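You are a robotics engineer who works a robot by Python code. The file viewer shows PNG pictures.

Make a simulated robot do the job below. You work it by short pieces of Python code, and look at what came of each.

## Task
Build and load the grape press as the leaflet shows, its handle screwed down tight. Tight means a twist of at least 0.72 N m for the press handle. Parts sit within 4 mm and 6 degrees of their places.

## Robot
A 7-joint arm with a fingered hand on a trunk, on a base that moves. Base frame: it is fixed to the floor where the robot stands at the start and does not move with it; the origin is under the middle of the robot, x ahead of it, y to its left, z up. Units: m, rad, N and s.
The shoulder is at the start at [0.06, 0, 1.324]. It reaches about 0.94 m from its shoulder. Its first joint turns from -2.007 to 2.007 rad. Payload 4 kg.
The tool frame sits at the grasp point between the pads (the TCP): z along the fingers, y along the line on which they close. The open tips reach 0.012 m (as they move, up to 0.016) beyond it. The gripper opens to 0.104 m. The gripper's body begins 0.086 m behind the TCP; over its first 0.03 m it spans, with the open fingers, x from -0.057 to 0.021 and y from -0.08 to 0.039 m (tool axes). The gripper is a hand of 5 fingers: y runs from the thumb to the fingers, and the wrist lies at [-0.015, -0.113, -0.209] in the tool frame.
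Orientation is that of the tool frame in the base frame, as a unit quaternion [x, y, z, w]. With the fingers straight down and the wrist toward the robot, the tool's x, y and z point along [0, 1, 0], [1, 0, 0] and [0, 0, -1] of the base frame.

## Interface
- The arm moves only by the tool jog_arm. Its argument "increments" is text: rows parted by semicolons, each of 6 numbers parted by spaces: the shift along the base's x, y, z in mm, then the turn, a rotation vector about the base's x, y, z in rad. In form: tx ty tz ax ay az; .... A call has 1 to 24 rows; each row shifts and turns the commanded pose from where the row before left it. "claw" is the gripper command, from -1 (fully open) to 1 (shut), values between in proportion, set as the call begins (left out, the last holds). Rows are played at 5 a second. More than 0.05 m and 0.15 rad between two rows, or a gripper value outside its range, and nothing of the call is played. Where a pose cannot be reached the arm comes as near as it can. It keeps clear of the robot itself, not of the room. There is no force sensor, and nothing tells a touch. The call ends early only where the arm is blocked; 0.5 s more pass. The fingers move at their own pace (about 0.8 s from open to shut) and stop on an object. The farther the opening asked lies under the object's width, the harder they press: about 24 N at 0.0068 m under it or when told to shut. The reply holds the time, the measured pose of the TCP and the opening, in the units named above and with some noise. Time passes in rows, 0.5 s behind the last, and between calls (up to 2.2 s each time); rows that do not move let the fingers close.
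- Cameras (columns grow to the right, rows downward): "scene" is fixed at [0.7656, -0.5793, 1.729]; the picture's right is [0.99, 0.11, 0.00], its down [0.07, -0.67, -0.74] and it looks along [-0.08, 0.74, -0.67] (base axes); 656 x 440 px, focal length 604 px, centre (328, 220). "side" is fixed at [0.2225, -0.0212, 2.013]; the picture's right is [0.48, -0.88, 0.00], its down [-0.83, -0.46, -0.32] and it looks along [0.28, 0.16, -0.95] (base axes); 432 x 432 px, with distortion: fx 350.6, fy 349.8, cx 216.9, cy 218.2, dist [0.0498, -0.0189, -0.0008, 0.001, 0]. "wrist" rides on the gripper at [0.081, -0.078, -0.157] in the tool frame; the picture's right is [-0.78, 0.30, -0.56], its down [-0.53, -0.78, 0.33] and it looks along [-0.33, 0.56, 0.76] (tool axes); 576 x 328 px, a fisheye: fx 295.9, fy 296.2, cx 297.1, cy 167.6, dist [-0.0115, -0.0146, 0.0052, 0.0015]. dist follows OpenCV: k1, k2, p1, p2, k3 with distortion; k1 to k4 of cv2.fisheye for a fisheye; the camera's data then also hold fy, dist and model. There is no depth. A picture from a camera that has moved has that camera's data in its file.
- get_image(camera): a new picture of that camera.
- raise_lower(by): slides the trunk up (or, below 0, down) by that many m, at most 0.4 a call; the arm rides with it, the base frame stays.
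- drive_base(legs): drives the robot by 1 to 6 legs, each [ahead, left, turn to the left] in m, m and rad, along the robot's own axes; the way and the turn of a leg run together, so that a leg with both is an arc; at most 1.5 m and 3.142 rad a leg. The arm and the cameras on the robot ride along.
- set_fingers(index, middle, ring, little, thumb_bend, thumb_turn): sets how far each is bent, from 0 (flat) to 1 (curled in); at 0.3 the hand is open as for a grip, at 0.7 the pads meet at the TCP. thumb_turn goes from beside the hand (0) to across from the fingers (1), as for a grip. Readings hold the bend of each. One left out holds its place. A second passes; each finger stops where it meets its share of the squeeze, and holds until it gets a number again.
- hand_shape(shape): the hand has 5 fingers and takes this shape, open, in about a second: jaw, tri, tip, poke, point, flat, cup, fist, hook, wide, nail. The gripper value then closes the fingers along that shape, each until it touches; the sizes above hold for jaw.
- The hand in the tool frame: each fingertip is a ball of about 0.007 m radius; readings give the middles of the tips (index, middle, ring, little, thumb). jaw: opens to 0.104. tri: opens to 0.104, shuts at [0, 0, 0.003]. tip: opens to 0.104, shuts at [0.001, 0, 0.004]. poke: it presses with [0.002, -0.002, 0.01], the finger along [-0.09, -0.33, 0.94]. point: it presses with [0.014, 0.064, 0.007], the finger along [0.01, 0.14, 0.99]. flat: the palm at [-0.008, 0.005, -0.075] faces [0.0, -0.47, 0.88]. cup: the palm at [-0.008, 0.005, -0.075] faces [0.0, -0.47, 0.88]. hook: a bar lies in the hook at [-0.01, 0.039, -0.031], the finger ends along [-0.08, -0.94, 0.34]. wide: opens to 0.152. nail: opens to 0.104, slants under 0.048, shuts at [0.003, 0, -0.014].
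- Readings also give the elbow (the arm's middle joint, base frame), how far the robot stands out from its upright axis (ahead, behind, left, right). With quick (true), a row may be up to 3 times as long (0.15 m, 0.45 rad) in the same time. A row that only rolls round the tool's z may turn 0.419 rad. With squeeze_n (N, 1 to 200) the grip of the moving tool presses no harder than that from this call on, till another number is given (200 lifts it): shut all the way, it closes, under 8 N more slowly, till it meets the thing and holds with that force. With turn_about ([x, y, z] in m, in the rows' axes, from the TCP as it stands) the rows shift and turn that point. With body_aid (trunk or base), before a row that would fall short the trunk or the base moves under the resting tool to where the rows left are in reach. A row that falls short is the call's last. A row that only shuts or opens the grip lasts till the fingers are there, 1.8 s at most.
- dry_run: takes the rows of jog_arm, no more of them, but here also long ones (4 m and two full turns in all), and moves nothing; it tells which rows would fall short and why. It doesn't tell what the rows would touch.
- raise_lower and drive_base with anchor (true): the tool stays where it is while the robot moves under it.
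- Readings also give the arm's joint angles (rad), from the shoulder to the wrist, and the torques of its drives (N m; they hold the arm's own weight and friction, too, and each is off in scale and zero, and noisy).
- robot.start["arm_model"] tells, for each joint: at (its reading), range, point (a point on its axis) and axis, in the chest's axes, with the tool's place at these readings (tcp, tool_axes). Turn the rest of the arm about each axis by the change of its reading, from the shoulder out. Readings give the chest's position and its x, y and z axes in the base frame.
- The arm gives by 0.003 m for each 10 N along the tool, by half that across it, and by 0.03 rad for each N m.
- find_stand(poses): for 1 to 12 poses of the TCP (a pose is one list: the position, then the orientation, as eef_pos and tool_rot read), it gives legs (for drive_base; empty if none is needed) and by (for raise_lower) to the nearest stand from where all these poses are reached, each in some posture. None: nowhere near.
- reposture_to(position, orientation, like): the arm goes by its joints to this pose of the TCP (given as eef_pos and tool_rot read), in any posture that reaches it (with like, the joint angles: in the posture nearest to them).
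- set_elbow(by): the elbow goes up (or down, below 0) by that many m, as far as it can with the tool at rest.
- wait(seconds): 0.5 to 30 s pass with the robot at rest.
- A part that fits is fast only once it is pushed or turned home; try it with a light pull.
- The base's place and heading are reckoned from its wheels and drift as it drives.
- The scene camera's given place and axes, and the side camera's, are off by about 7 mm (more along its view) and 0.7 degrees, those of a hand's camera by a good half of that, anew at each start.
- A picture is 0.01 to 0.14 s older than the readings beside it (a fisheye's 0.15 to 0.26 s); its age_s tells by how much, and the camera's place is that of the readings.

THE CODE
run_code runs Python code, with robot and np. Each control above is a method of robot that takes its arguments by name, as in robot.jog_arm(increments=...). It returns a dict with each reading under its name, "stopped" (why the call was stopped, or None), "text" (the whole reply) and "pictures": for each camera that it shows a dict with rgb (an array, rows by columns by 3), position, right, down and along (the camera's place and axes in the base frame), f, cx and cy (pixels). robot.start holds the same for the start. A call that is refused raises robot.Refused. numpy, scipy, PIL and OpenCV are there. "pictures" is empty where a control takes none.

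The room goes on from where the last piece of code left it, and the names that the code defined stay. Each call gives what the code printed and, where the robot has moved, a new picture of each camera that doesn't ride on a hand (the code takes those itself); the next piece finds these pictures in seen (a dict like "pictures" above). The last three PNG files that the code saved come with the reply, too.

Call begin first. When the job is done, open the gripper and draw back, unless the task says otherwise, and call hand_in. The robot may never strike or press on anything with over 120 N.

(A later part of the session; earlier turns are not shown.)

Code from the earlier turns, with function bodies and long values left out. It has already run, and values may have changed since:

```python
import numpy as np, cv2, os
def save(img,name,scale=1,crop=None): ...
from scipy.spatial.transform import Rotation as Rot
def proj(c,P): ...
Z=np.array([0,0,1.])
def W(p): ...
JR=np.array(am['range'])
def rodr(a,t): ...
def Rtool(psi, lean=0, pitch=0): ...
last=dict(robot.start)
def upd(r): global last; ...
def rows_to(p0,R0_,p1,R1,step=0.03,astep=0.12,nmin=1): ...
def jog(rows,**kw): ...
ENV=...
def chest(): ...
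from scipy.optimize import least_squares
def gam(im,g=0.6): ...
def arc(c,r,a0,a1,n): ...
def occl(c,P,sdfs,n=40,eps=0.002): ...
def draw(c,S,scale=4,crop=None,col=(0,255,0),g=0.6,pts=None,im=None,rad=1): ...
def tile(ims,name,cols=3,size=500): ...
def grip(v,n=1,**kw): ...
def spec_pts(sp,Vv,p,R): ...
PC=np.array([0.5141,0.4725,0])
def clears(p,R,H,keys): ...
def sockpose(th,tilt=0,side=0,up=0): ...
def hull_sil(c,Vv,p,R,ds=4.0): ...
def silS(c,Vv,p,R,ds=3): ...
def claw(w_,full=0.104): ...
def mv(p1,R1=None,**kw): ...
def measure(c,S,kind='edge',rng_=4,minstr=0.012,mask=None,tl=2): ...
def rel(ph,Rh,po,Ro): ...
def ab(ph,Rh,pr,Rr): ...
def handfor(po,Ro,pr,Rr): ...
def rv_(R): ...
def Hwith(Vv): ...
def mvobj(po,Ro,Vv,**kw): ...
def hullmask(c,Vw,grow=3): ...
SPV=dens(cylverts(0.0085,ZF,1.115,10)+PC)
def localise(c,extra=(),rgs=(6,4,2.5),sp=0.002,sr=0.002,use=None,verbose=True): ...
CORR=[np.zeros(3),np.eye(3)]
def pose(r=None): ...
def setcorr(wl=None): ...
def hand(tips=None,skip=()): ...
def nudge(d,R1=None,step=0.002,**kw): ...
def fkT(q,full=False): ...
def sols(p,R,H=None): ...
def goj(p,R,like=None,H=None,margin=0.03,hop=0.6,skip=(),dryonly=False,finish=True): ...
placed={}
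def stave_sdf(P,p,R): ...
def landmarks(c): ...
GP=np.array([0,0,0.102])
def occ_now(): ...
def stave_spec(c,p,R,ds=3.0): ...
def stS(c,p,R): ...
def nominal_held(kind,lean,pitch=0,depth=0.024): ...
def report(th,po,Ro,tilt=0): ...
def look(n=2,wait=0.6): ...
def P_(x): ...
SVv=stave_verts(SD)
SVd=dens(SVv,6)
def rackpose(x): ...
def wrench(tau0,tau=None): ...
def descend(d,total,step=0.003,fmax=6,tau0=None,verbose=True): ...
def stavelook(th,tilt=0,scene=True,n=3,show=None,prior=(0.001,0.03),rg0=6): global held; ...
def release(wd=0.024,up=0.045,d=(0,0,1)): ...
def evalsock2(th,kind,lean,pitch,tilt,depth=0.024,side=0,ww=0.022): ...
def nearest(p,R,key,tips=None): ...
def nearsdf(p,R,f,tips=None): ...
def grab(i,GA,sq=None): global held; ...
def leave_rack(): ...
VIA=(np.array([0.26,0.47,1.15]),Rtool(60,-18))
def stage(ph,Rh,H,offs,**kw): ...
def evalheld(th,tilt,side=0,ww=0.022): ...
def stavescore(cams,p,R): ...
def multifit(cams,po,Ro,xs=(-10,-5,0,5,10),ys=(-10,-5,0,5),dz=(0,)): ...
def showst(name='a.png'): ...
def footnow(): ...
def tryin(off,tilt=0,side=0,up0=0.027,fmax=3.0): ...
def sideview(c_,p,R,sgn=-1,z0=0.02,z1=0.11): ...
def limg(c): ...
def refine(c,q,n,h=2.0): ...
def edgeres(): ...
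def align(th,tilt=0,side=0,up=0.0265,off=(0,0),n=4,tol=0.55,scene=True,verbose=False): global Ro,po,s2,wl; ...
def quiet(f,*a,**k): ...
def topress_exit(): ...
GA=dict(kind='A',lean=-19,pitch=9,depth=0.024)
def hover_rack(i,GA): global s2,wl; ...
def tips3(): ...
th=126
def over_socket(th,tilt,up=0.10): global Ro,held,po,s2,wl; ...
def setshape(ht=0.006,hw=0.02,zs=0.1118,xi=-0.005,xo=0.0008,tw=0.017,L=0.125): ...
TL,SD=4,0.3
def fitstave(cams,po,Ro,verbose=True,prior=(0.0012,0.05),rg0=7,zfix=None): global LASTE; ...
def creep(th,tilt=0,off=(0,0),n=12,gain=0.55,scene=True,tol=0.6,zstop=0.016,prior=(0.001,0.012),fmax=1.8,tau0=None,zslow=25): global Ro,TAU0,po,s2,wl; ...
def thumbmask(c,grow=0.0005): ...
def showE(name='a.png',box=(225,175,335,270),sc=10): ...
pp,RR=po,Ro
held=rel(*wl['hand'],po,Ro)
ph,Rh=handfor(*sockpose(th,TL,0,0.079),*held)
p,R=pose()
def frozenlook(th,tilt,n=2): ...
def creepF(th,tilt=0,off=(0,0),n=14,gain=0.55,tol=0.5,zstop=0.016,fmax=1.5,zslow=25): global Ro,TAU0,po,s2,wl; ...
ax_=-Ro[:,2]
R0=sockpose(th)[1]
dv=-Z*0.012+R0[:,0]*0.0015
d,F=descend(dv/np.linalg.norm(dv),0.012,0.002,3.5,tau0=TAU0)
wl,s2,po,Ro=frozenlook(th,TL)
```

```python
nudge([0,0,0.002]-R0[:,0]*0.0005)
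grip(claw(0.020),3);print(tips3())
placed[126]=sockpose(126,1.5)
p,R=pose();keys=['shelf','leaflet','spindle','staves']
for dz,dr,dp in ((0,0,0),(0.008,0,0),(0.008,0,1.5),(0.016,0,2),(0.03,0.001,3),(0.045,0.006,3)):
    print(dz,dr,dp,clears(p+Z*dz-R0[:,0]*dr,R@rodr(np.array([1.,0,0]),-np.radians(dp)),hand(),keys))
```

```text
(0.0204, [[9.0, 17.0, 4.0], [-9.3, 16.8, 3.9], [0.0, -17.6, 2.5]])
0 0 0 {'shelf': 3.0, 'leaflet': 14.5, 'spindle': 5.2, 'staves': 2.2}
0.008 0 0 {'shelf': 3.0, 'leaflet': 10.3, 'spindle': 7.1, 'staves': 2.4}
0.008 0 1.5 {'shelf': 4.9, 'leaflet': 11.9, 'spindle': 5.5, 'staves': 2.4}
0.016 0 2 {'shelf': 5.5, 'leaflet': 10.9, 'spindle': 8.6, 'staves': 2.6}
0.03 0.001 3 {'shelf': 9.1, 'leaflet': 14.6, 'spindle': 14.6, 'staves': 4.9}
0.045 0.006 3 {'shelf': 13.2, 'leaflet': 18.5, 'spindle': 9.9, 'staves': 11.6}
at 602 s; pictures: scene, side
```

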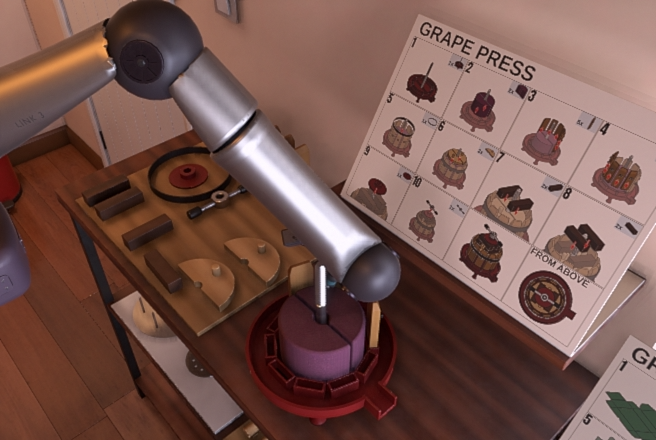

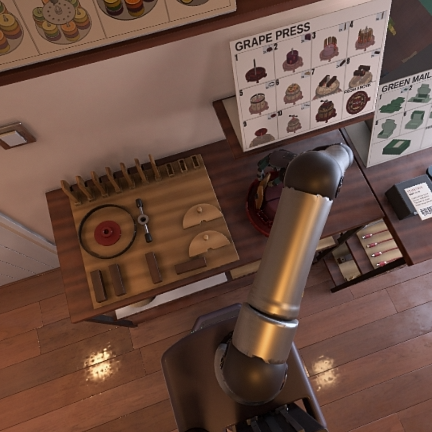

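```python
def follow(way,step=0.005,astep=0.03):
    p,R=pose();rows=[]
    for p1,R1 in way: rows+=rows_to(p,R,np.array(p1,float),R1,step,astep);p,R=np.array(p1,float),R1
    return jog(rows)
Rp=lambda dp:R@rodr(np.array([1.,0,0]),-np.radians(dp))
follow([(p+Z*dz-R0[:,0]*dr,Rp(dp)) for dz,dr,dp in ((0.008,0,1.0),(0.016,0,2),(0.03,0.001,3),(0.05,0.003,3),(0.08,0.003,3))])
w,s2=look(3);wl=localise(w,occ_now());setcorr(wl)
def checkstaves(cams,ks=None):
    o=[]
    for k in (placed if ks is None else ks):
        p3,R3=sockpose(k)
        def P_(y): return p3+Z*y[0],R3@Rot.from_rotvec([y[1],y[2],0]).as_matrix()
        y=np.zeros(3);others={j:v for j,v in placed.items() if j!=k}
        fo=lambda P:np.min([stave_sdf(P,*v) for v in others.values()],0)
        for rg in (4,3,2):
            E=[]
            for c in cams:
                sp=hull_sil(c,SVv,*P_(y),2.5);S=spec_pts(sp,SVv,*P_(y));ok,q,n,st=measure(c,S,'edge',rg,0.025)
                ok&=~occl(c,S[:,:3],[ENV['cakeA'],ENV['spindle'],ENV['shelf'],fo],70,0.0015)&(S[:,2]>0.937)
                if ok.sum(): E.append((c,sp[ok],refine(c,q,n)[ok],n[ok]))
            if not E: break
            s=least_squares(lambda y:np.concatenate([((proj(c,spec_pts(sp,SVv,*P_(y))[:,:3])-q)*n).sum(1) for c,sp,q,n in E]+[y/[0.005,0.03,0.03]*0.5]),y,loss='cauchy',f_scale=0.5,x_scale=[0.001,0.01,0.01]);y=s.x
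        if E: print(k,'dz',(y[0]*1000).round(1),'side,out',np.degrees(y[1:]).round(1),'n',len(s.fun),np.median(np.abs(s.fun)).round(2))
        o.append(P_(y))
    return o
o=checkstaves([wl,s2])
tile([draw(wl,np.vstack([stS(wl,*x) for x in o]),3.5,(150,120,420,328)),draw(s2,np.vstack([stS(s2,*x) for x in o]),6,(260,220,420,380))],'a.png',2,800)
```

```text
loc {'sock': 7, 'rim': 20, 'plate': 37, 'block': 74, 'stave': 88, 'shelf': 1} med 0.17 hand shift [ 1.  -1.4  1.2] [ 0.16 -0.11  0.04]
162 dz -2.5 side,out [-0.4  0.6] n 74 0.23
54 dz 3.0 side,out [ 0.7 -0.4] n 58 0.2
126 dz -0.1 side,out [-0.2  0.5] n 40 0.18
at 607 s; pictures: scene, side, a.png
```

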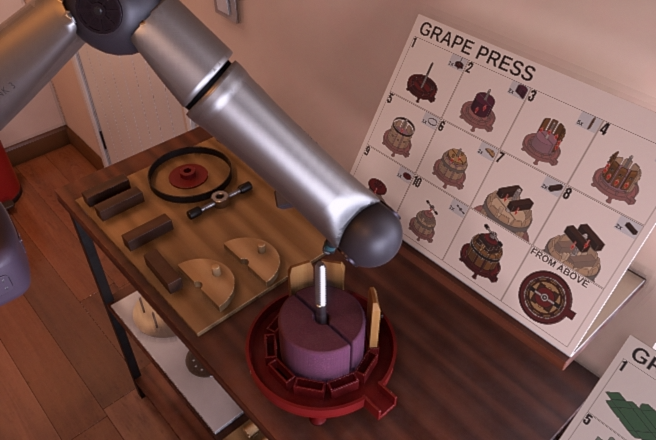

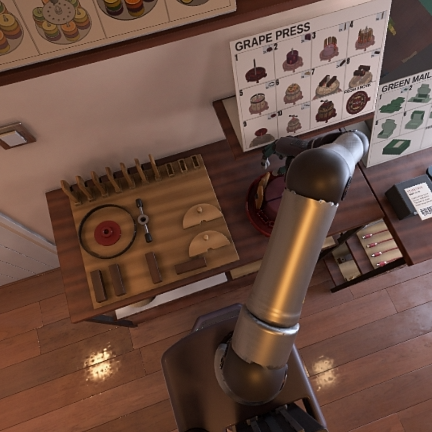

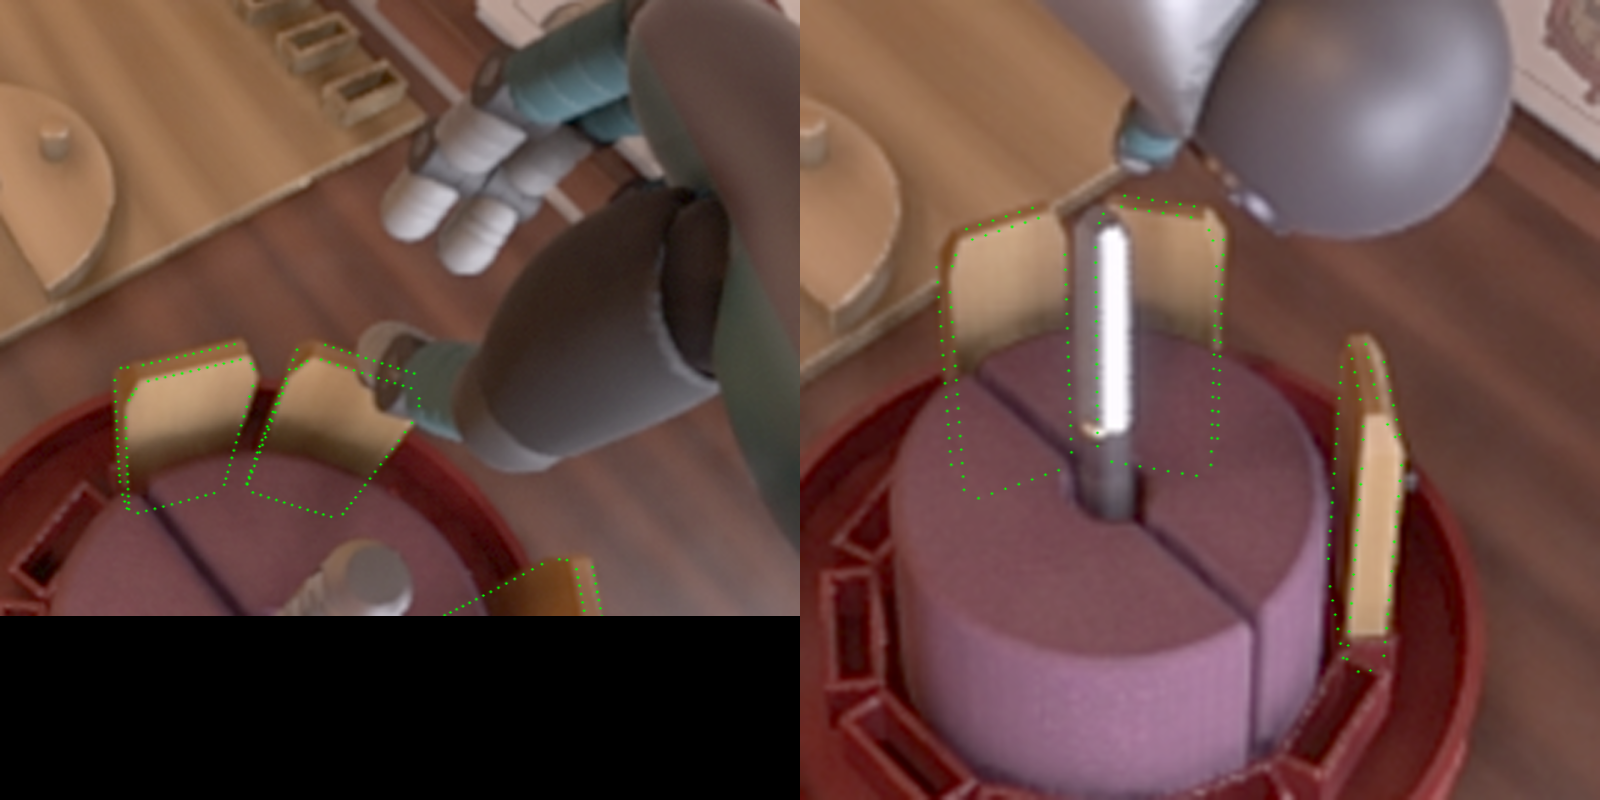

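```python
setcorr();p,R=pose()
mv(p+[-0.03,-0.01,0.025],margin=0.004)
mv([0.33,0.45,1.15],margin=0.008)
grip(claw(0.024),2)
goj(*VIA)
GA=dict(kind='A',lean=-22,pitch=10,depth=0.023)
hover_rack(6,GA)
```

```text
Traceback (most recent call last):
  File "code138", line 5, in <module>
    goj(*VIA)
    ~~~^^^^^^
  File "code70", line 35, in goj
    else: raise RuntimeError(f'no joint path {why}')
          ^^^^^^^^^^^^^^^^^^^^^^^^^^^^^^^^^^^^^^^^^^
RuntimeError: no joint path []
at 610 s; pictures: scene, side
```

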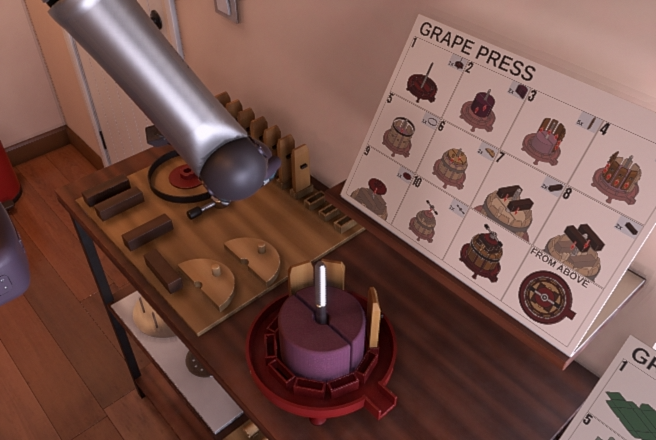

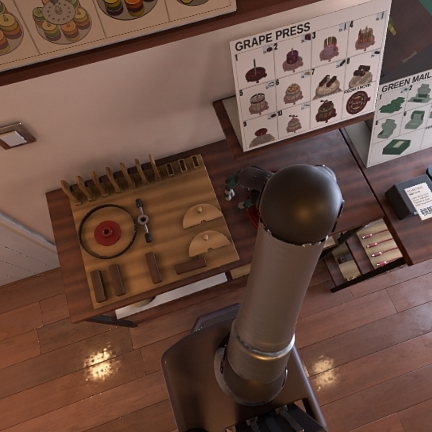

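```python
print(chest()[0],JR[3],last['trunk travel left (down, up)'])
VIA=(np.array([0.26,0.51,1.15]),Rtool(60,-18))
goj(*VIA)
GA=dict(kind='A',lean=-22,pitch=10,depth=0.023)
hover_rack(6,GA)
```

```text
[0.2207 0.0142 1.3213] [0.0349 2.6529] [-0.901, 0.089]
Traceback (most recent call last):
  File "code139", line 3, in <module>
    goj(*VIA)
    ~~~^^^^^^
  File "code70", line 35, in goj
    else: raise RuntimeError(f'no joint path {why}')
          ^^^^^^^^^^^^^^^^^^^^^^^^^^^^^^^^^^^^^^^^^^
RuntimeError: no joint path []
at 610 s; pictures: none, as the robot has not moved
```

```python
print(fkT(np.array(last['joint angles'])),pose())
```

```text
(array([0.3315, 0.4509, 1.1501]), array([[-0.3136,  0.8689,  0.3831],
       [-0.9354, -0.3522,  0.033 ],
       [ 0.1636, -0.348 ,  0.9231]])) (array([0.3308, 0.4517, 1.1495]), array([[-0.7685, -0.512 , -0.3838],
       [-0.543 ,  0.8391, -0.0321],
       [ 0.3385,  0.1838, -0.9228]]))
at 610 s; pictures: none, as the robot has not moved
```

```python
am=robot.start['arm_model'];TA=np.array(am['tool_axes'])
for cand_ in (TA,TA.T):
    R0=cand_;e_=np.linalg.norm(rv_(fkT(np.array(last['joint angles']))[1]@pose()[1].T));print(e_)
    if e_<1.5: TOOL0=cand_.copy()
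def fk(q,full=False,JP=JP.copy(),JA=JA.copy(),q0=np.array(q0).copy(),tcp0=np.array(tcp0).copy(),R0=TOOL0):
    R=np.eye(3);t=np.zeros(3);ps=[];ax=[]
    for i in range(7):
        ps.append(R@JP[i]+t);ax.append(R@JA[i])
        Ri=rodr(JA[i],q[i]-q0[i]);t=R@(JP[i]-Ri@JP[i])+t;R=R@Ri
    p=R@tcp0+t;Rt=R@R0
    if full: return p,Rt,np.array(ps),np.array(ax)
    return p,Rt
R0=TOOL0
# list short global names that helper functions rely on
import types,dis
used={}
for k_,f_ in list(globals().items())+[('ENV_'+k,v) for k,v in ENV.items()]:
    if isinstance(f_,types.FunctionType) and f_.__globals__ is globals():
        st_=[f_.__code__]
        while st_:
            co=st_.pop();st_+=[x for x in co.co_consts if isinstance(x,types.CodeType)]
            for ins in dis.get_instructions(co):
                if ins.opname=='LOAD_GLOBAL' and ins.argval in globals() and not callable(globals()[ins.argval]) and not isinstance(globals()[ins.argval],types.ModuleType): used.setdefault(ins.argval,set()).add(k_)
print({k:sorted(v)[:3] for k,v in used.items()})
```

```text
0.16309506430300091
0.1489966442575134
{'scC': ['A'], 'sdC': ['B'], 'wr': ['C'], 'RT': ['T', 'W', 'chest'], 'JR': ['ik', 'sols'], 'Z': ['Rz', 'checkstaves', 'cyl_sil'], 'q0': ['test'], 'CORR': ['pose', 'setcorr'], 'robot': ['_look', '_move', 'dry'], 'XC': ['snap'], 'last': ['capsules', 'chest', 'creep'], 'CAMR0': ['fromtool', 'pose_raw', 'snap'], 'CAMP0': ['fromtool', 'pose_raw', 'snap'], 'HANDBOX': ['clear'], 'ENV': ['checkstaves', 'clear', 'clears'], 'w': ['lookpose'], 'CAMR': ['lookpose'], 'CAMP': ['lookpose'], 'SV': ['shot'], 'LB': ['leafimg', 'leafpt', 'li'], 'LN': ['fitplane', 'leafpt'], 'LU': ['leafimg', 'li'], 'LV': ['leafimg', 'li'], 'LF': ['leafimg'], 'hm': ['_measure', 'rect_valid'], 'names': ['fullBA', 'gather'],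 'MOD': ['fullBA', 'gather'], 'views': ['fullBA'], 'byvL': ['fullBA'], 'ab0': ['fullBA'], 'nW': ['fullBA'], 'M': ['fullBA', 'landmarks', 'showst'], 'm_': ['ENV_leaflet', 'fullBA'], 'LU2': ['fullBA'], 'LV2': ['fullBA'], 'n_': ['ENV_leaflet', 'fullBA'], 'HP': ['handshot'], 'ims': ['ov'], 'RV': ['a_'], 'CS': ['b_'], 'E': ['f'], 'cv_': ['f'], 'SD': ['rackS'], 'SE': ['rackS'], 'RK': ['ENV_rack', 'landmarks', 'rackS'], 'PYAW': ['sockpose', 'tiltpose'], 'PC': ['ENV_cakeA', 'ENV_press', 'ENV_spindle'], 'RS': ['sockpose'], 'ZF': ['sockpose'], 'EV': ['sockpose'], 'EU': ['sockpose', 'tiltpose'], 'ZB': ['ckp'], 'xx': ['handmask'], 'yy': ['handmask'], 'held': ['Hwith', 'align', 'evalheld'], 'RIM': ['landmarks'], 'onboard': ['landmarks'], 'inrack': ['ENV_rack', 'grab', 'landmarks'], 'SVv': ['checkstaves', 'fitstave', 'landmarks'], 'SPV': ['localise'], 'OCC': ['localise'], 'CV': ['fitcakes'], 'PT': ['pointcaps'], 'GP': ['P_', 'fitstave', 'multifit'], 'placed': ['ENV_staves', 'checkstaves', 'occ_now'], 'SVd': ['frozenlook', 'leave_rack', 'occ_now'], 'SE2': ['stave_spec'], 'Ro0': ['P_'], 'SD0': ['P_'], 'g0': ['P_'], 's2': ['over_socket', 'showst'], 'po': ['align', 'creep', 'creepF'], 'Ro': ['align', 'creep', 'creepF'], 'wl': ['creepF', 'hover_rack', 'over_socket'], 'th': ['footnow', 'tryin'], 'LASTE': ['edgeres', 'showE'], 'TAU0': ['creep', 'creepF'], 'R': ['Rp']}
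at 610 s; pictures: none, as the robot has not moved
```

```python
VIA=(np.array([0.26,0.48,1.15]),Rtool(60,-18))
print(ENV['leaflet'](np.array([[0.5,0.58,1.12],[0.5,0.62,1.3]])))
goj(*VIA)
GA=dict(kind='A',lean=-22,pitch=10,depth=0.022)
hover_rack(6,GA)
```

```text
[0.0283 0.083 ]
goj [-0.04  0.33 -0.26  2.34 -0.44 -0.25  0.93] dev 0.02 clear 0.084 leaflet err [ 1.7  0.9 -1. ]
stage (0, 0, 0)
goj [-0.75  1.2  -0.62  1.21 -0.37  0.97  2.42] dev 0.03 clear 0.074 rack err [-1.  -0.2  2.2]
loc {'sock': 16, 'rim': 23, 'stave': 42} med 0.31 hand shift [ 1.7 -0.6  0.7] [-0.02 -0.03  0.08]
(array([-2.9273,  1.7139, -1.1223]), array([-0.0602,  0.101 , -0.0426])) 0.0235 [-0.62  1.39 -0.6   0.94 -0.34  1.    2.4 ] {'wall': 25.4, 'rack': 3.5, 'switch': 88.8}
at 623 s; pictures: scene, side, a.png
```

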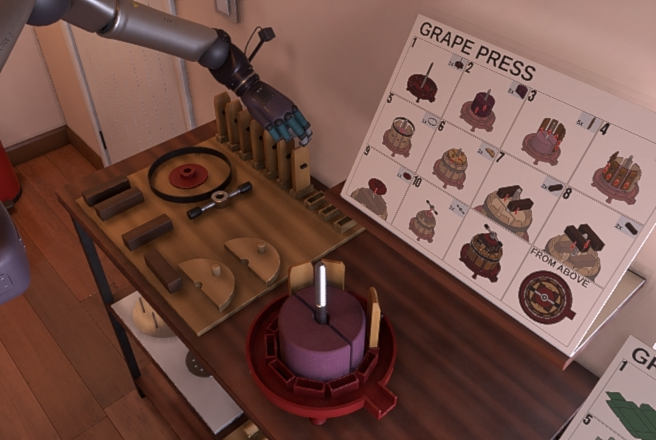

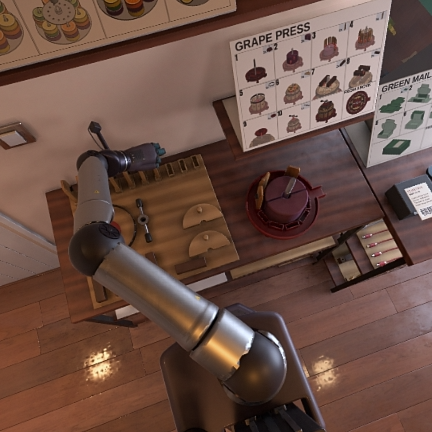

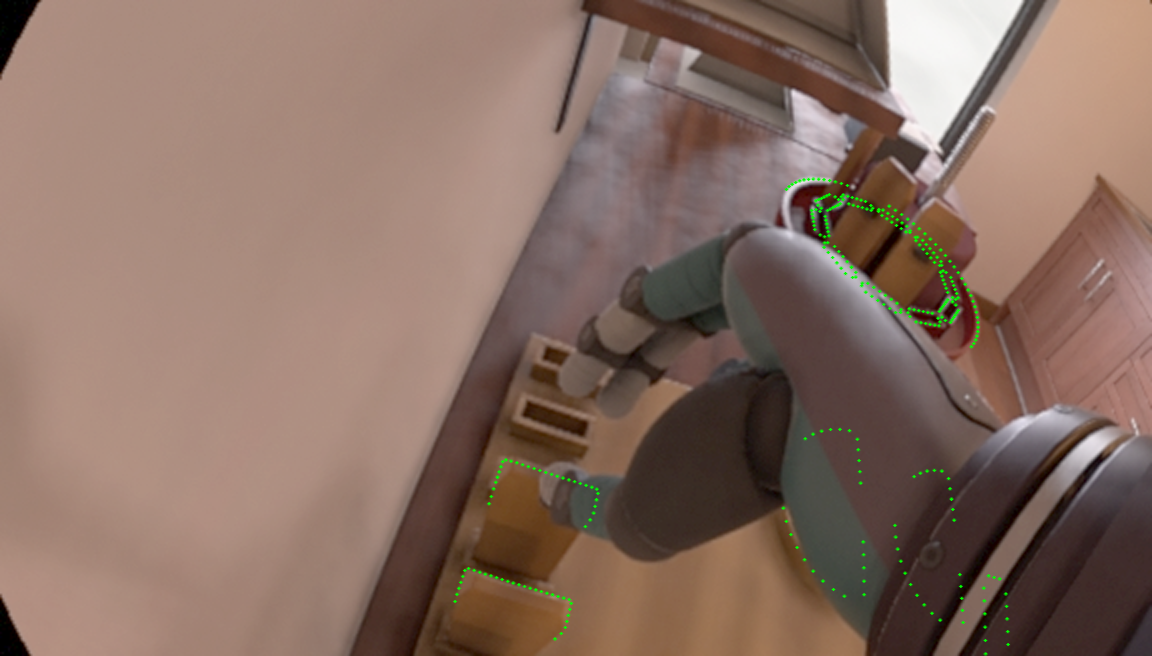

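```python
grab(6,GA,13)
leave_rack();print(tips3())
goj(*VIA,H=Hwith(SVd));print(tips3())
th=90
over_socket(90,4,0.10)
for tilt,side in ((2.3,0),(4,0),(5,0),(6,0)): print(tilt,side,evalheld(th,tilt,side))
```

```text
at grasp [ 0.6 -1.3  1.8]
width 0.0076 [[0.0093, 0.0087, 0.0039], [-0.0084, 0.0102, 0.0034], [0.0005, -0.012, 0.0037]]
width 0.0068
(0.0068, [[8.4, 8.9, 4.5], [-8.4, 10.2, 3.4], [-0.3, -13.3, 3.4]])
goj [-0.32  0.37 -0.56  2.34 -0.71 -0.31  1.26] dev 0.04 clear 0.069 rack err [0.3 2.1 1.3]
(0.0064, [[9.9, 9.3, 3.7], [-8.7, 9.8, 4.1], [0.4, -11.6, 3.2]])
stage (-0.07, -0.04, 0.01)
goj [ 0.38  0.69 -0.6   1.87 -1.49 -1.16  1.32] dev 0.01 clear 0.034 staves err [-1.5 -1.8  0.2]
(0.0067, [[8.8, 9.2, 4.5], [-8.7, 9.8, 4.1], [0.4, -11.6, 3.2]])
loc {'rim': 5, 'plate': 25, 'stave': 71, 'shelf': 4} med 0.2 hand shift [-0.2 -1.2  0.3] [0.04 0.05 0.09]
57.4 foot in socket frame [  5.6  -1.9 108.1] ang [-0.58 -4.32 -0.04]
57.2 foot in socket frame [  5.6  -1.9 108. ] ang [-0.57 -4.31 -0.08]
57.0 foot in socket frame [  5.6  -1.9 108. ] ang [-0.57 -4.31 -0.06]
stave fit [(75, 0.15), (32, 0.1)] [-0.2  0.   0.4] [-0.  -0.1  0.1]
{(0, 1): (16, -0.14), (0, 4): (11, -0.12), (5, 1): (22, -0.01), (9, 5): (5, -0.15), (10, 8): (1, -0.39), (11, 7): (2, 0.66), (11, 10): (18, -0.03)}
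{(0, 1): (8, 0.12), (0, 2): (1, -0.0), (0, 4): (10, 0.05), (5, 1): (3, -0.14), (6, 2): (10, 0.02)}
foot in socket frame [  5.4  -1.9 108.5] ang [-0.58 -4.39  0.09]
2.3 0 [(2.3, 23.9, 32.2), (-1.1, 23.6, 19.2), (1.1, 21.7, 12.3), (7.1, 13.7, -2.0), (11.7, 11.3, -9.9), (9.8, 11.3, -9.9), (2.9, 14.9, 0.3), (-3.8, 21.4, 15.3)]
4 0 [(6.2, 19.7, 32.1), (2.9, 19.5, 19.4), (4.3, 19.3, 12.0), (10.9, 12.1, -3.0), (15.9, 10.5, -10.0), (13.6, 10.5, -10.0), (6.4, 13.2, -0.0), (0.0, 17.4, 15.0)]
5 0 [(8.5, 17.3, 32.1), (5.4, 17.2, 19.6), (6.3, 17.2, 11.8), (13.0, 11.3, -3.2), (18.3, 10.3, -11.0), (16.0, 10.3, -11.0), (8.5, 12.2, -0.2), (2.4, 15.1, 14.8)]
6 0 [(10.8, 14.9, 32.1), (7.8, 14.9, 19.9), (8.5, 14.9, 11.5), (15.1, 10.7, -3.5), (20.7, 10.1, -12.7), (18.1, 10.1, -12.7), (10.7, 11.4, -0.5), (4.9, 12.8, 14.5)]
at 646 s; pictures: scene, side, a.png
```

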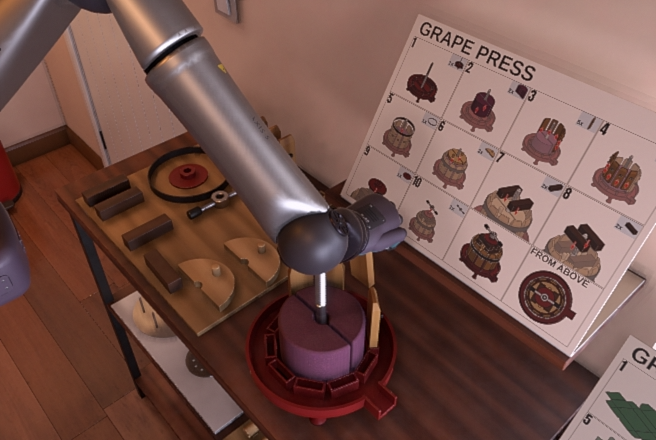

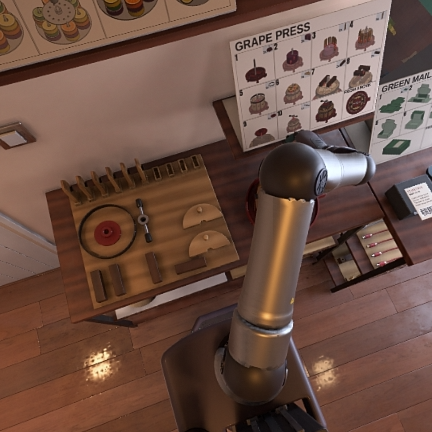

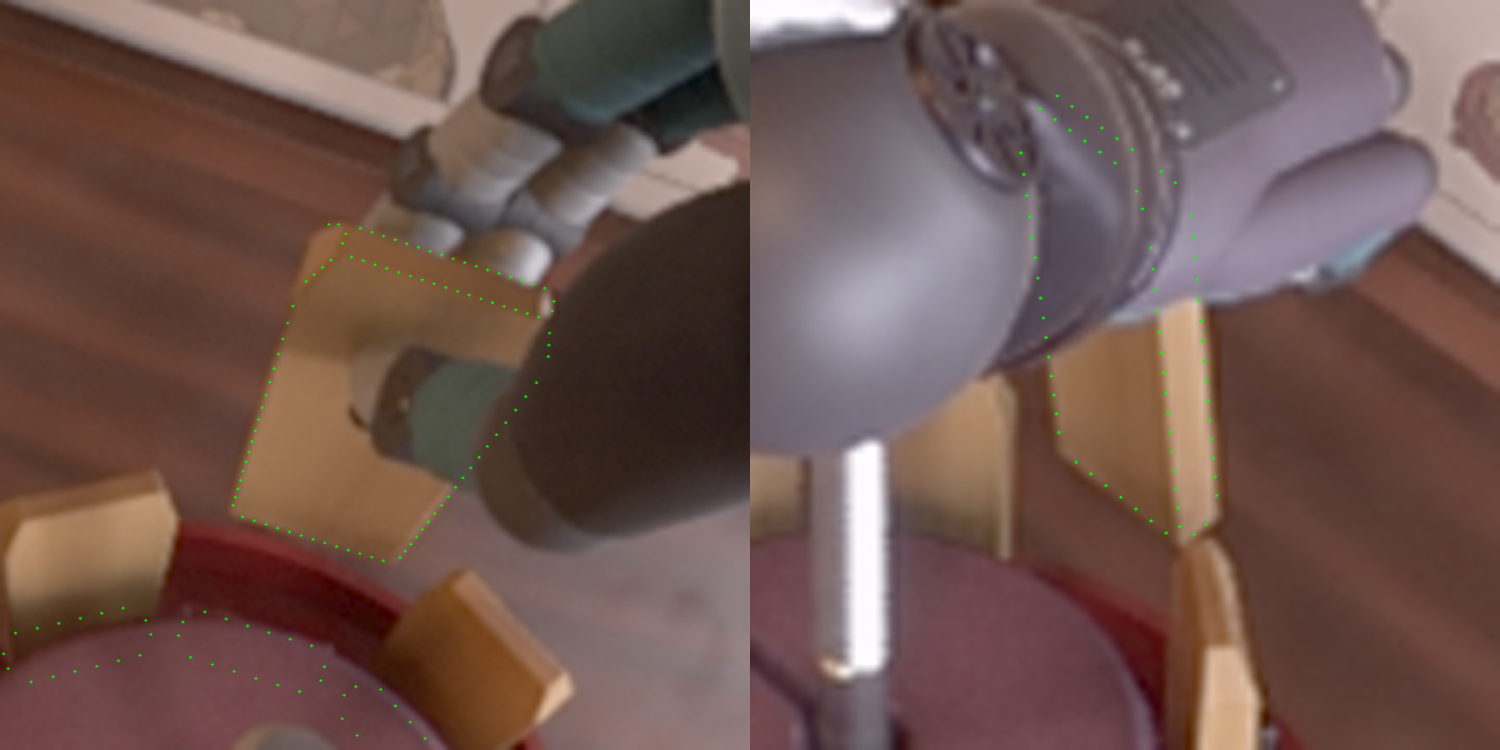

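```python
TL=4.5
mvobj(*sockpose(th,TL,0,0.10),SVd,margin=0.002,step=0.004)
mvobj(*sockpose(th,TL,0,0.078),SVd,margin=0.001,step=0.006);jog([np.zeros(6)])
wl,s2,po,Ro=stavelook(th,TL,rg0=3,prior=(0.001,0.02),n=5);edgeres();print(tips3())
if np.linalg.norm(rv_(sockpose(th,TL)[1].T@Ro))>0.9:
    ph,Rh=handfor(*sockpose(th,TL,0,0.078),*held);p,R=pose();jog(rows_to(p,R,ph,Rh,0.002,0.02)+[np.zeros(6)])
    wl,s2,po,Ro=stavelook(th,TL,rg0=2.5,prior=(0.001,0.02),n=5);edgeres()
for up in (0.05,0.04,0.03,0.022,0.018,0.015,0.012): print(up,clears(*handfor(*sockpose(th,TL,0,up),*held),hand(),['shelf','leaflet','spindle','staves']))
showE(box=(225,175,345,295),sc=8)
```

```text
loc {'rim': 7, 'plate': 27, 'stave': 66, 'shelf': 4} med 0.22 hand shift [-1.  -1.1  1.7] [0.07 0.1  0.07]
stave fit [(76, 0.12), (25, 0.35)] [-0.2 -0.   0.3] [ 0.1 -0.   0.1]
foot in socket frame [ 1.2 -0.5 79.5] ang [ 0.17 -0.13  0.18]
{(0, 1): (16, -0.11), (0, 4): (11, -0.15), (5, 1): (22, 0.02), (9, 5): (5, -0.27), (10, 8): (1, -0.51), (11, 7): (2, 0.45), (11, 10): (19, 0.04)}
{(0, 1): (8, 0.85), (0, 4): (9, 0.85), (5, 1): (3, -0.12), (6, 2): (5, 0.06)}
(0.0067, [[8.8, 9.2, 4.5], [-8.7, 9.8, 4.1], [0.4, -11.6, 3.2]])
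0.05 {'shelf': 4.9, 'leaflet': 10.1, 'spindle': 18.6, 'staves': 24.7}
0.04 {'shelf': 4.8, 'leaflet': 12.6, 'spindle': 18.6, 'staves': 19.3}
0.03 {'shelf': 5.1, 'leaflet': 16.8, 'spindle': 18.6, 'staves': 14.6}
0.022 {'shelf': 8.2, 'leaflet': 20.3, 'spindle': 15.4, 'staves': 6.6}
0.018 {'shelf': 10.0, 'leaflet': 21.9, 'spindle': 13.5, 'staves': 2.6}
0.015 {'shelf': 11.2, 'leaflet': 23.3, 'spindle': 12.3, 'staves': -0.4}
0.012 {'shelf': 12.6, 'leaflet': 24.5, 'spindle': 11.3, 'staves': -3.4}
at 649 s; pictures: scene, side, a.png
```

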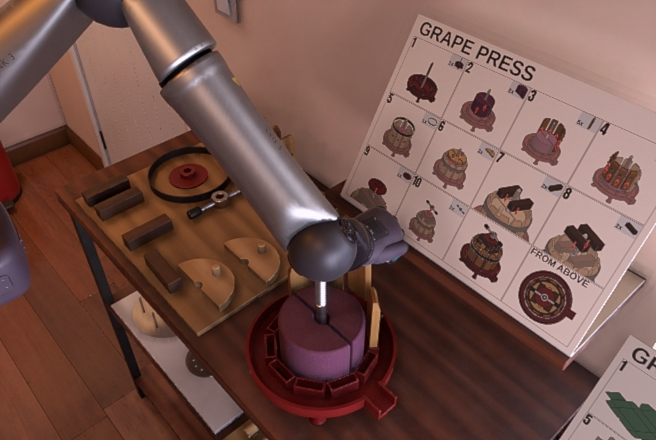

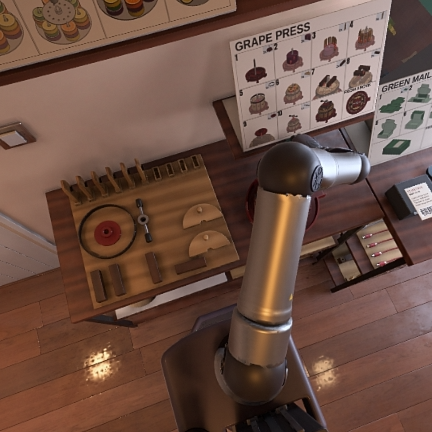

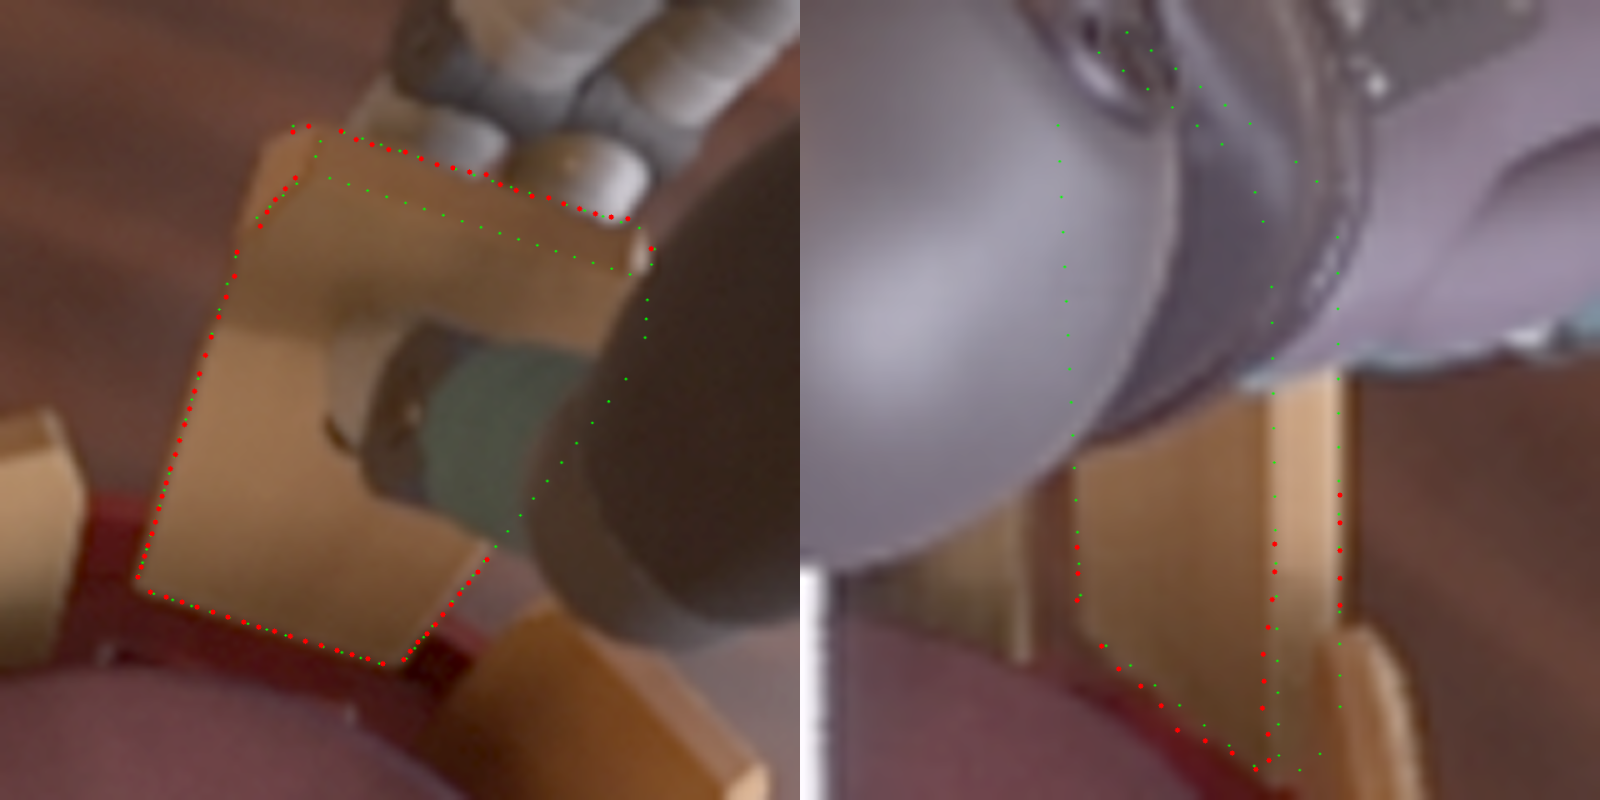

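```python
def joint_ref(wl,s2):
    # refine wrist camera translation and stave pose together
    global held
    po,Ro=ab(*wl['hand'],*held)
    for it in range(3):
        fitstave([wl,s2],po,Ro,prior=(0.001,0.02),rg0=2.5,verbose=False);E=LASTE[0]
        def cam(x): 
            c=dict(wl);c['position']=wl['position']+x[:3];return c
        def P_(x):
            R=Ro@Rot.from_rotvec(x[6:9]).as_matrix();return po+Ro@GP+x[3:6]-R@GP,R
        def f(x):
            r=[((proj(cam(x) if c is wl else c,spec_pts(sp,SVv,*P_(x))[:,:3])-q)*n).sum(1)*wt/0.5 for c,sp,q,n,wt in E]
            r=np.concatenate(r);return np.r_[np.sign(r)*np.sqrt(np.log1p(r**2)),x[:3]/0.0006,(x[3:6]-x[:3])/0.0005,x[6:]/0.02]
        x=least_squares(f,np.zeros(9),x_scale=0.001).x
        po,Ro=P_(x);wl=dict(wl);wl['position']=wl['position']+x[:3];wl['hand']=(wl['hand'][0]+x[:3],wl['hand'][1])
        print('cam shift',(x[:3]*1000).round(2))
        if it==0: tot=x[:3].copy()
        break
    held=rel(*wl['hand'],po,Ro);setcorr(wl);return wl,po,Ro
def anchors(c,po,Ro):
    m=c['mask']|hullmask(c,SVd@Ro.T+po)|hullmask(c,SPV);out=[]
    for k,(p3,R3) in placed.items():
        others={j:v for j,v in placed.items() if j!=k};fo=lambda P:np.min([stave_sdf(P,*v) for v in others.values()],0)
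        S=silS(c,SVv,p3,R3,3);S=S[~occl(c,S[:,:3],[ENV['cakeA'],fo],70,0.002)&(S[:,2]>0.94)];out.append(S)
    S=arc(PC+Z*0.9965+[0.002,0.0012,0],0.068,10,170,50);out.append(S)
    S=np.vstack(out);ok,q,n,st=measure(c,S,'edge',3,0.04,m);S,q,n=S[ok],q[ok],n[ok]
    for it in range(2):
        uv=proj(c,S[:,:3]);d=S[:,:3]-c['position'];e=np.cross(d,S[:,3:6]);e/=np.linalg.norm(e,axis=1)[:,None]
        g=((proj(c,S[:,:3]+e*1e-4)-uv)*n).sum(1)/1e-4;S[:,:3]+=e*(((q-uv)*n).sum(1)/g)[:,None]
    return S
ANCH=[]
if '_landmarks' not in globals(): _landmarks=landmarks
def landmarks(c): return _landmarks(c)+[(S,'edge','anchor') for S in ANCH]
def frozenlook(th,tilt,n=2):
    w,s2=look(n);po,Ro=ab(*w['hand'],*held)
    wl=localise(w,[SVd@Ro.T+po]+([] if ANCH else occ_now()),verbose=False,rgs=(4,2.5,2),use=('anchor','rim','plate','block','stave','shelf') if ANCH else None);setcorr(wl);po,Ro=ab(*wl['hand'],*held)
    return wl,s2,po,Ro
wl,po,Ro=joint_ref(wl,s2);report(th,po,Ro,TL);fitstave([wl,s2],po,Ro,prior=(0.0001,0.001),rg0=2,verbose=False);edgeres()
ANCH[:]=[anchors(wl,po,Ro)];print(len(ANCH[0]))
save(draw(wl,np.vstack([l[0] for l in landmarks(wl)]),2.5,(0,0,576,328)),'a.png')
wl,s2,po,Ro=frozenlook(th,TL);report(th,po,Ro,TL);print(CORR[0]*1000)
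```

```text
cam shift [ 0.02 -0.57 -0.36]
foot in socket frame [ 0.8 -0.6 79.1] ang [ 0.15 -0.15  0.24]
{(0, 1): (16, -0.05), (0, 4): (11, -0.16), (5, 1): (22, -0.01), (9, 5): (5, -0.27), (10, 8): (1, -0.47), (11, 7): (2, 0.45), (11, 10): (19, 0.04)}
{(0, 1): (8, 0.46), (0, 4): (9, 0.66), (5, 1): (3, 0.06), (6, 2): (4, 0.26)}
104
foot in socket frame [ 0.8 -0.6 79.4] ang [ 0.16 -0.21  0.19]
[-0.9713 -1.7484  1.5676]
at 650 s; pictures: scene, side, a.png
```

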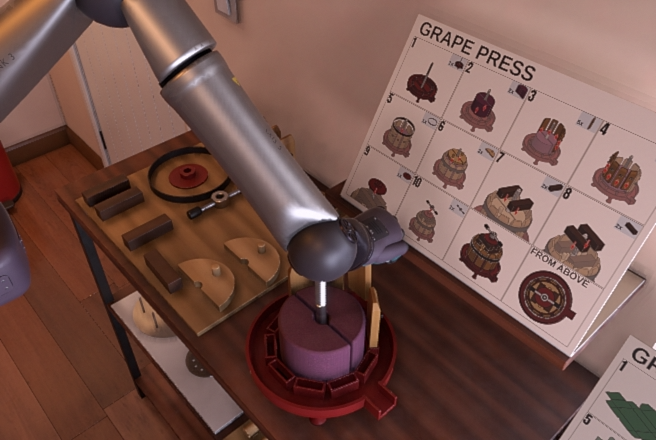

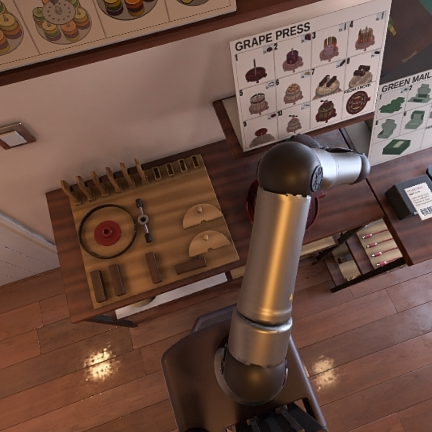

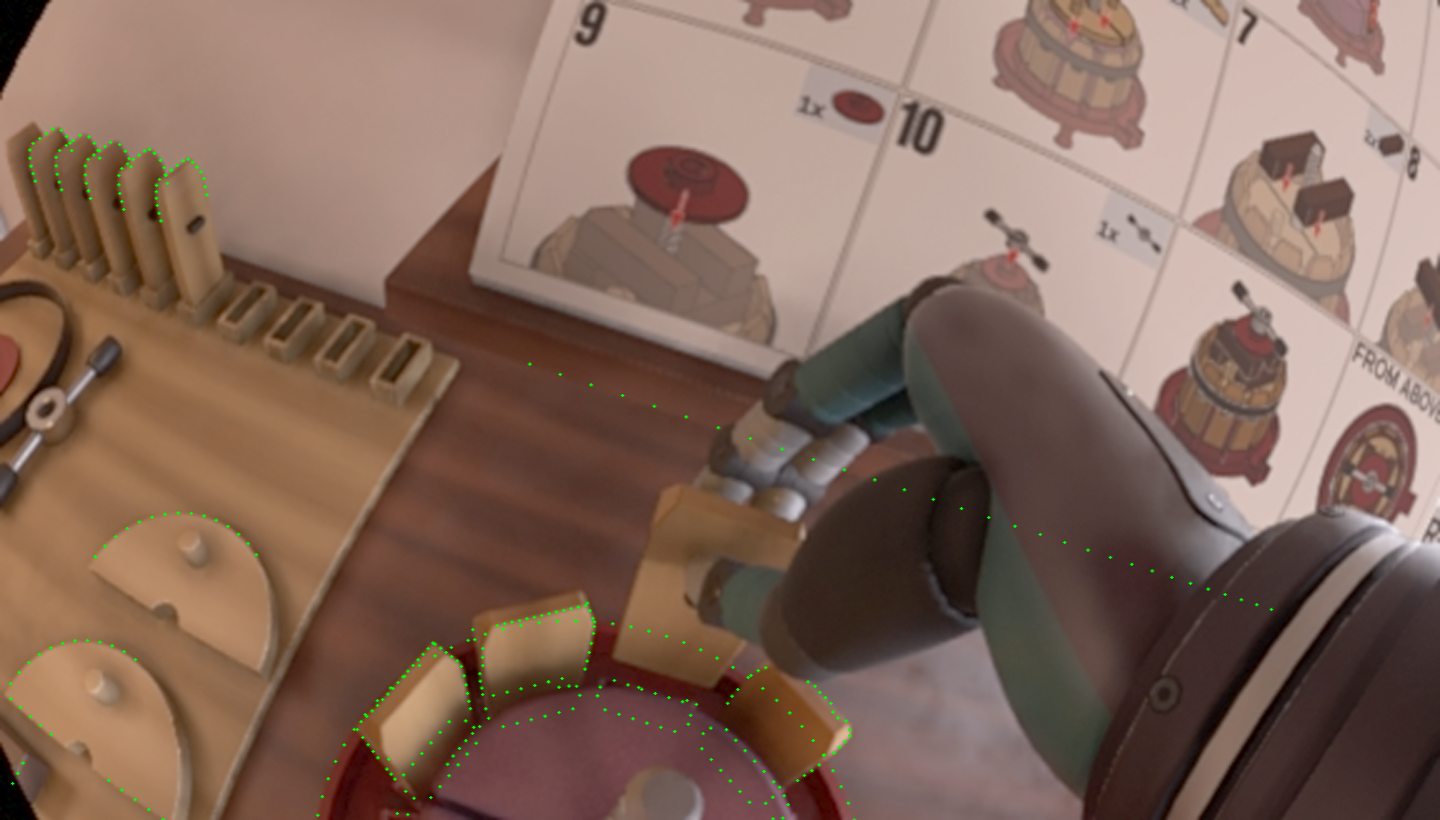

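```python
d,F=descend([0,0,-1],footnow()[2]-0.029,0.006,2.0)
wl,s2,po,Ro=frozenlook(th,TL);print(clears(*pose(),hand(),['shelf','leaflet','spindle','staves']))
print(creepF(th,TL,off=(0.4,0),zstop=0.0182));print(clears(*pose(),hand(),['shelf','leaflet','spindle','staves']),tips3());showst()
```

```text
[(np.float64(4.3), [-0.0, -0.0, -0.0]), (np.float64(10.0), [-0.0, -0.1, 0.1]), (np.float64(15.6), [0.2, 0.0, 0.2]), (np.float64(22.0), [0.4, 1.1, -1.0]), (np.float64(26.8), [0.3, 0.4, -0.5]), (np.float64(34.0), [0.1, 0.5, -0.3]), (np.float64(38.8), [0.3, 0.6, -0.6]), (np.float64(42.9), [0.2, 0.5, -0.4]), (np.float64(49.8), [0.8, 1.2, -0.8])]
{'shelf': 4.3, 'leaflet': 16.2, 'spindle': 20.3, 'staves': 13.8}
0 foot [ 1.2 -1.8 29.4] ang [ 0.2 -0.2  0.2] dyaw 0.9 F [0. 0. 0.]
1 foot [ 0.6 -1.4 27.9] ang [ 0.2 -0.3  0.1] dyaw 1.0 F [-0.1  0.   0.1]
2 foot [-0.2  0.1 26.2] ang [ 0.2 -0.2  0.1] dyaw 1.2 F [-0.6  0.1  0.6]
3 foot [ 0.1 -0.3 26.5] ang [ 0.2 -0.2  0.1] dyaw 1.4 F [-0.4  0.2  2.2]
False
{'shelf': 6.3, 'leaflet': 18.5, 'spindle': 18.5, 'staves': 10.9} (0.0071, [[8.8, 9.2, 4.5], [-8.7, 9.8, 4.1], [0.9, -12.2, 1.7]])
at 660 s; pictures: scene, side, a.png
```

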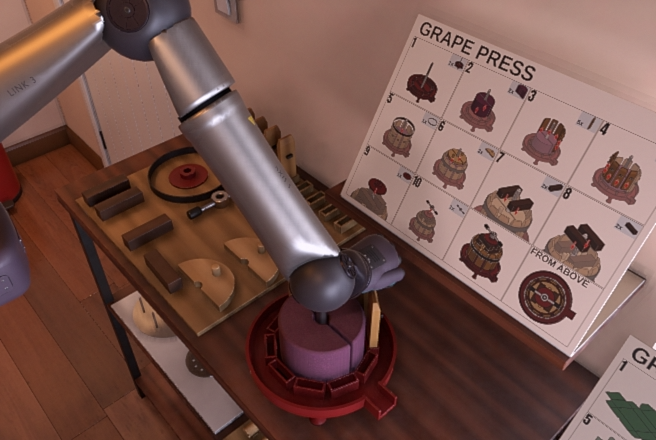

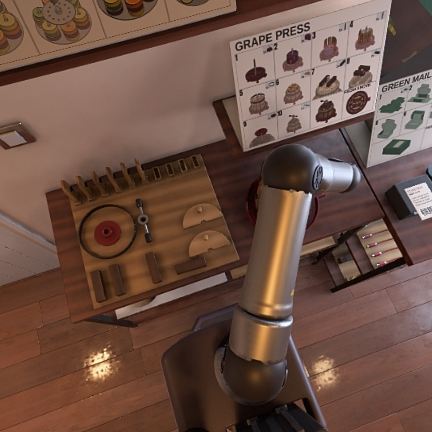

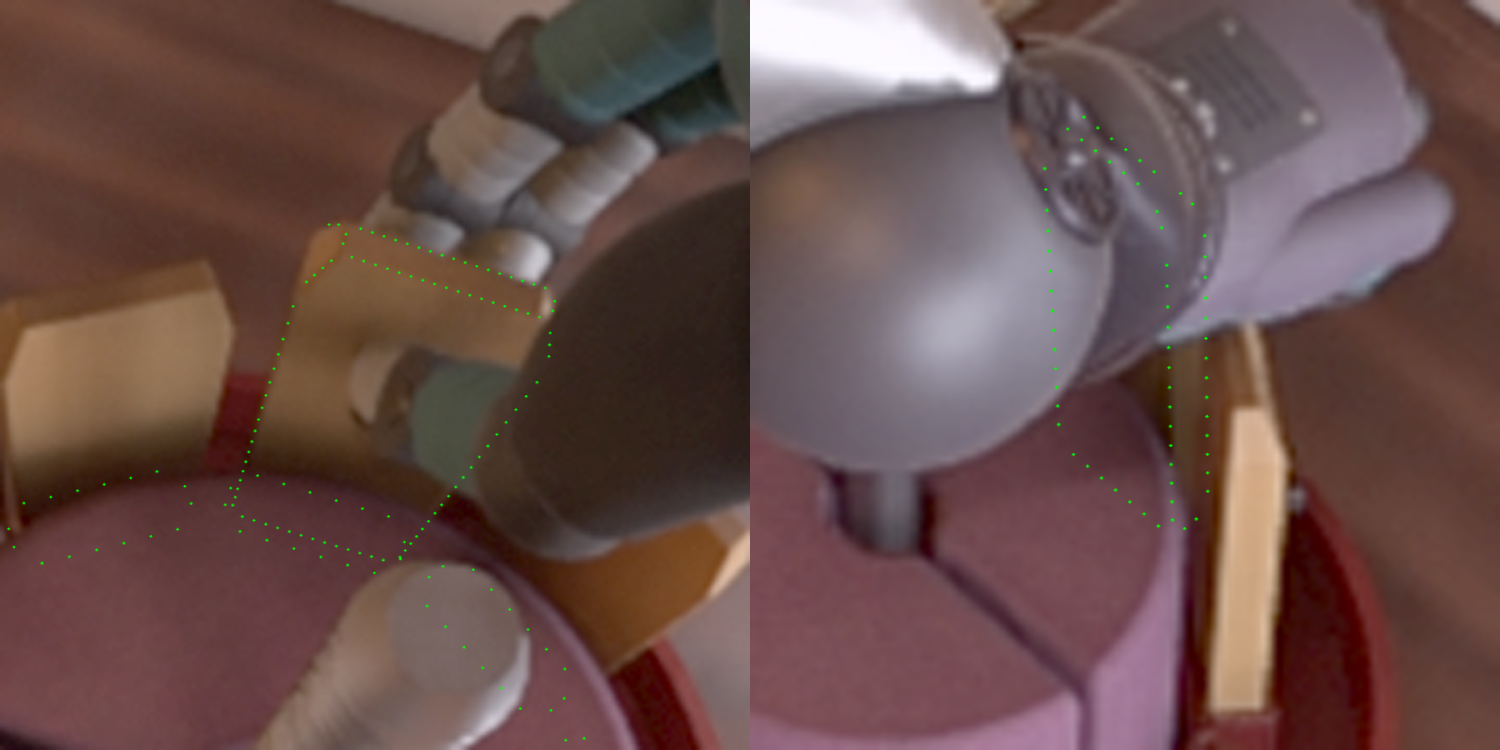

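```python
def taus(n=6):
    o=[]
    for i in range(n): upd(robot.wait(seconds=0.5));o.append(last['joint torques'])
    return np.mean(o,0),np.std(o,0)
def wrench6(dt):
    cp,cR=chest();p,R,ps,ax=fk(np.array(last['joint angles']),True)
    J=np.c_[np.cross(ax,p-ps)@cR.T,ax@cR.T];wt=np.array([1,0.6,1,1.3,3,3,3.])
    x=-np.linalg.lstsq(J*wt[:,None],dt*wt,rcond=None)[0];return x[:3],x[3:]
nudge([0,0,-0.001]);t1,sd1=taus();w1=look(5)[0];print(tips3(),np.round(np.array(last['fingertips'])[2:4]*1000,1),last['bend'])
nudge([0,0,0.005],step=0.0025);t0,sd0=taus();w0=look(5)[0];print(tips3(),np.round(np.array(last['fingertips'])[2:4]*1000,1),last['bend'])
F,Mo=wrench6(t1-t0);Rs=sockpose(th)[1];print('F',(Rs.T@F).round(2),'M',(Rs.T@Mo).round(3),'sd',sd1.round(3))
print('contact offset (radial,tangential) mm',(np.cross(Rs.T@F,Rs.T@Mo)/(F@F)*1000).round(1))
df=np.clip(128+3*(w1['rgb'].astype(float)-w0['rgb']),0,255).astype(np.uint8)
tile([gam(w1['rgb'][150:300,210:360],0.6),gam(w0['rgb'][150:300,210:360],0.6),df[150:300,210:360]],'a.png',3,600)
```

```text
(0.0071, [[8.8, 9.2, 4.5], [-8.7, 9.8, 4.1], [0.9, -12.2, 1.7]]) [[-24.8  -5.2 -64.4]
 [-37.1  -5.8 -71.1]] [0.68, 0.68, 1.0, 1.0, 0.66, 1.0]
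(0.007, [[8.8, 9.2, 4.5], [-8.7, 9.8, 4.1], [0.6, -12.2, 2.7]]) [[-24.8  -5.2 -64.4]
 [-37.1  -5.8 -71.1]] [0.68, 0.68, 1.0, 1.0, 0.66, 1.0]
F [-0.52  0.07  4.12] M [ 0.026 -0.031  0.031] sd [0.027 0.043 0.016 0.03  0.005 0.009 0.011]
contact offset (radial,tangential) mm [7.5 7.1 0.8]
at 668 s; pictures: scene, side, a.png
```

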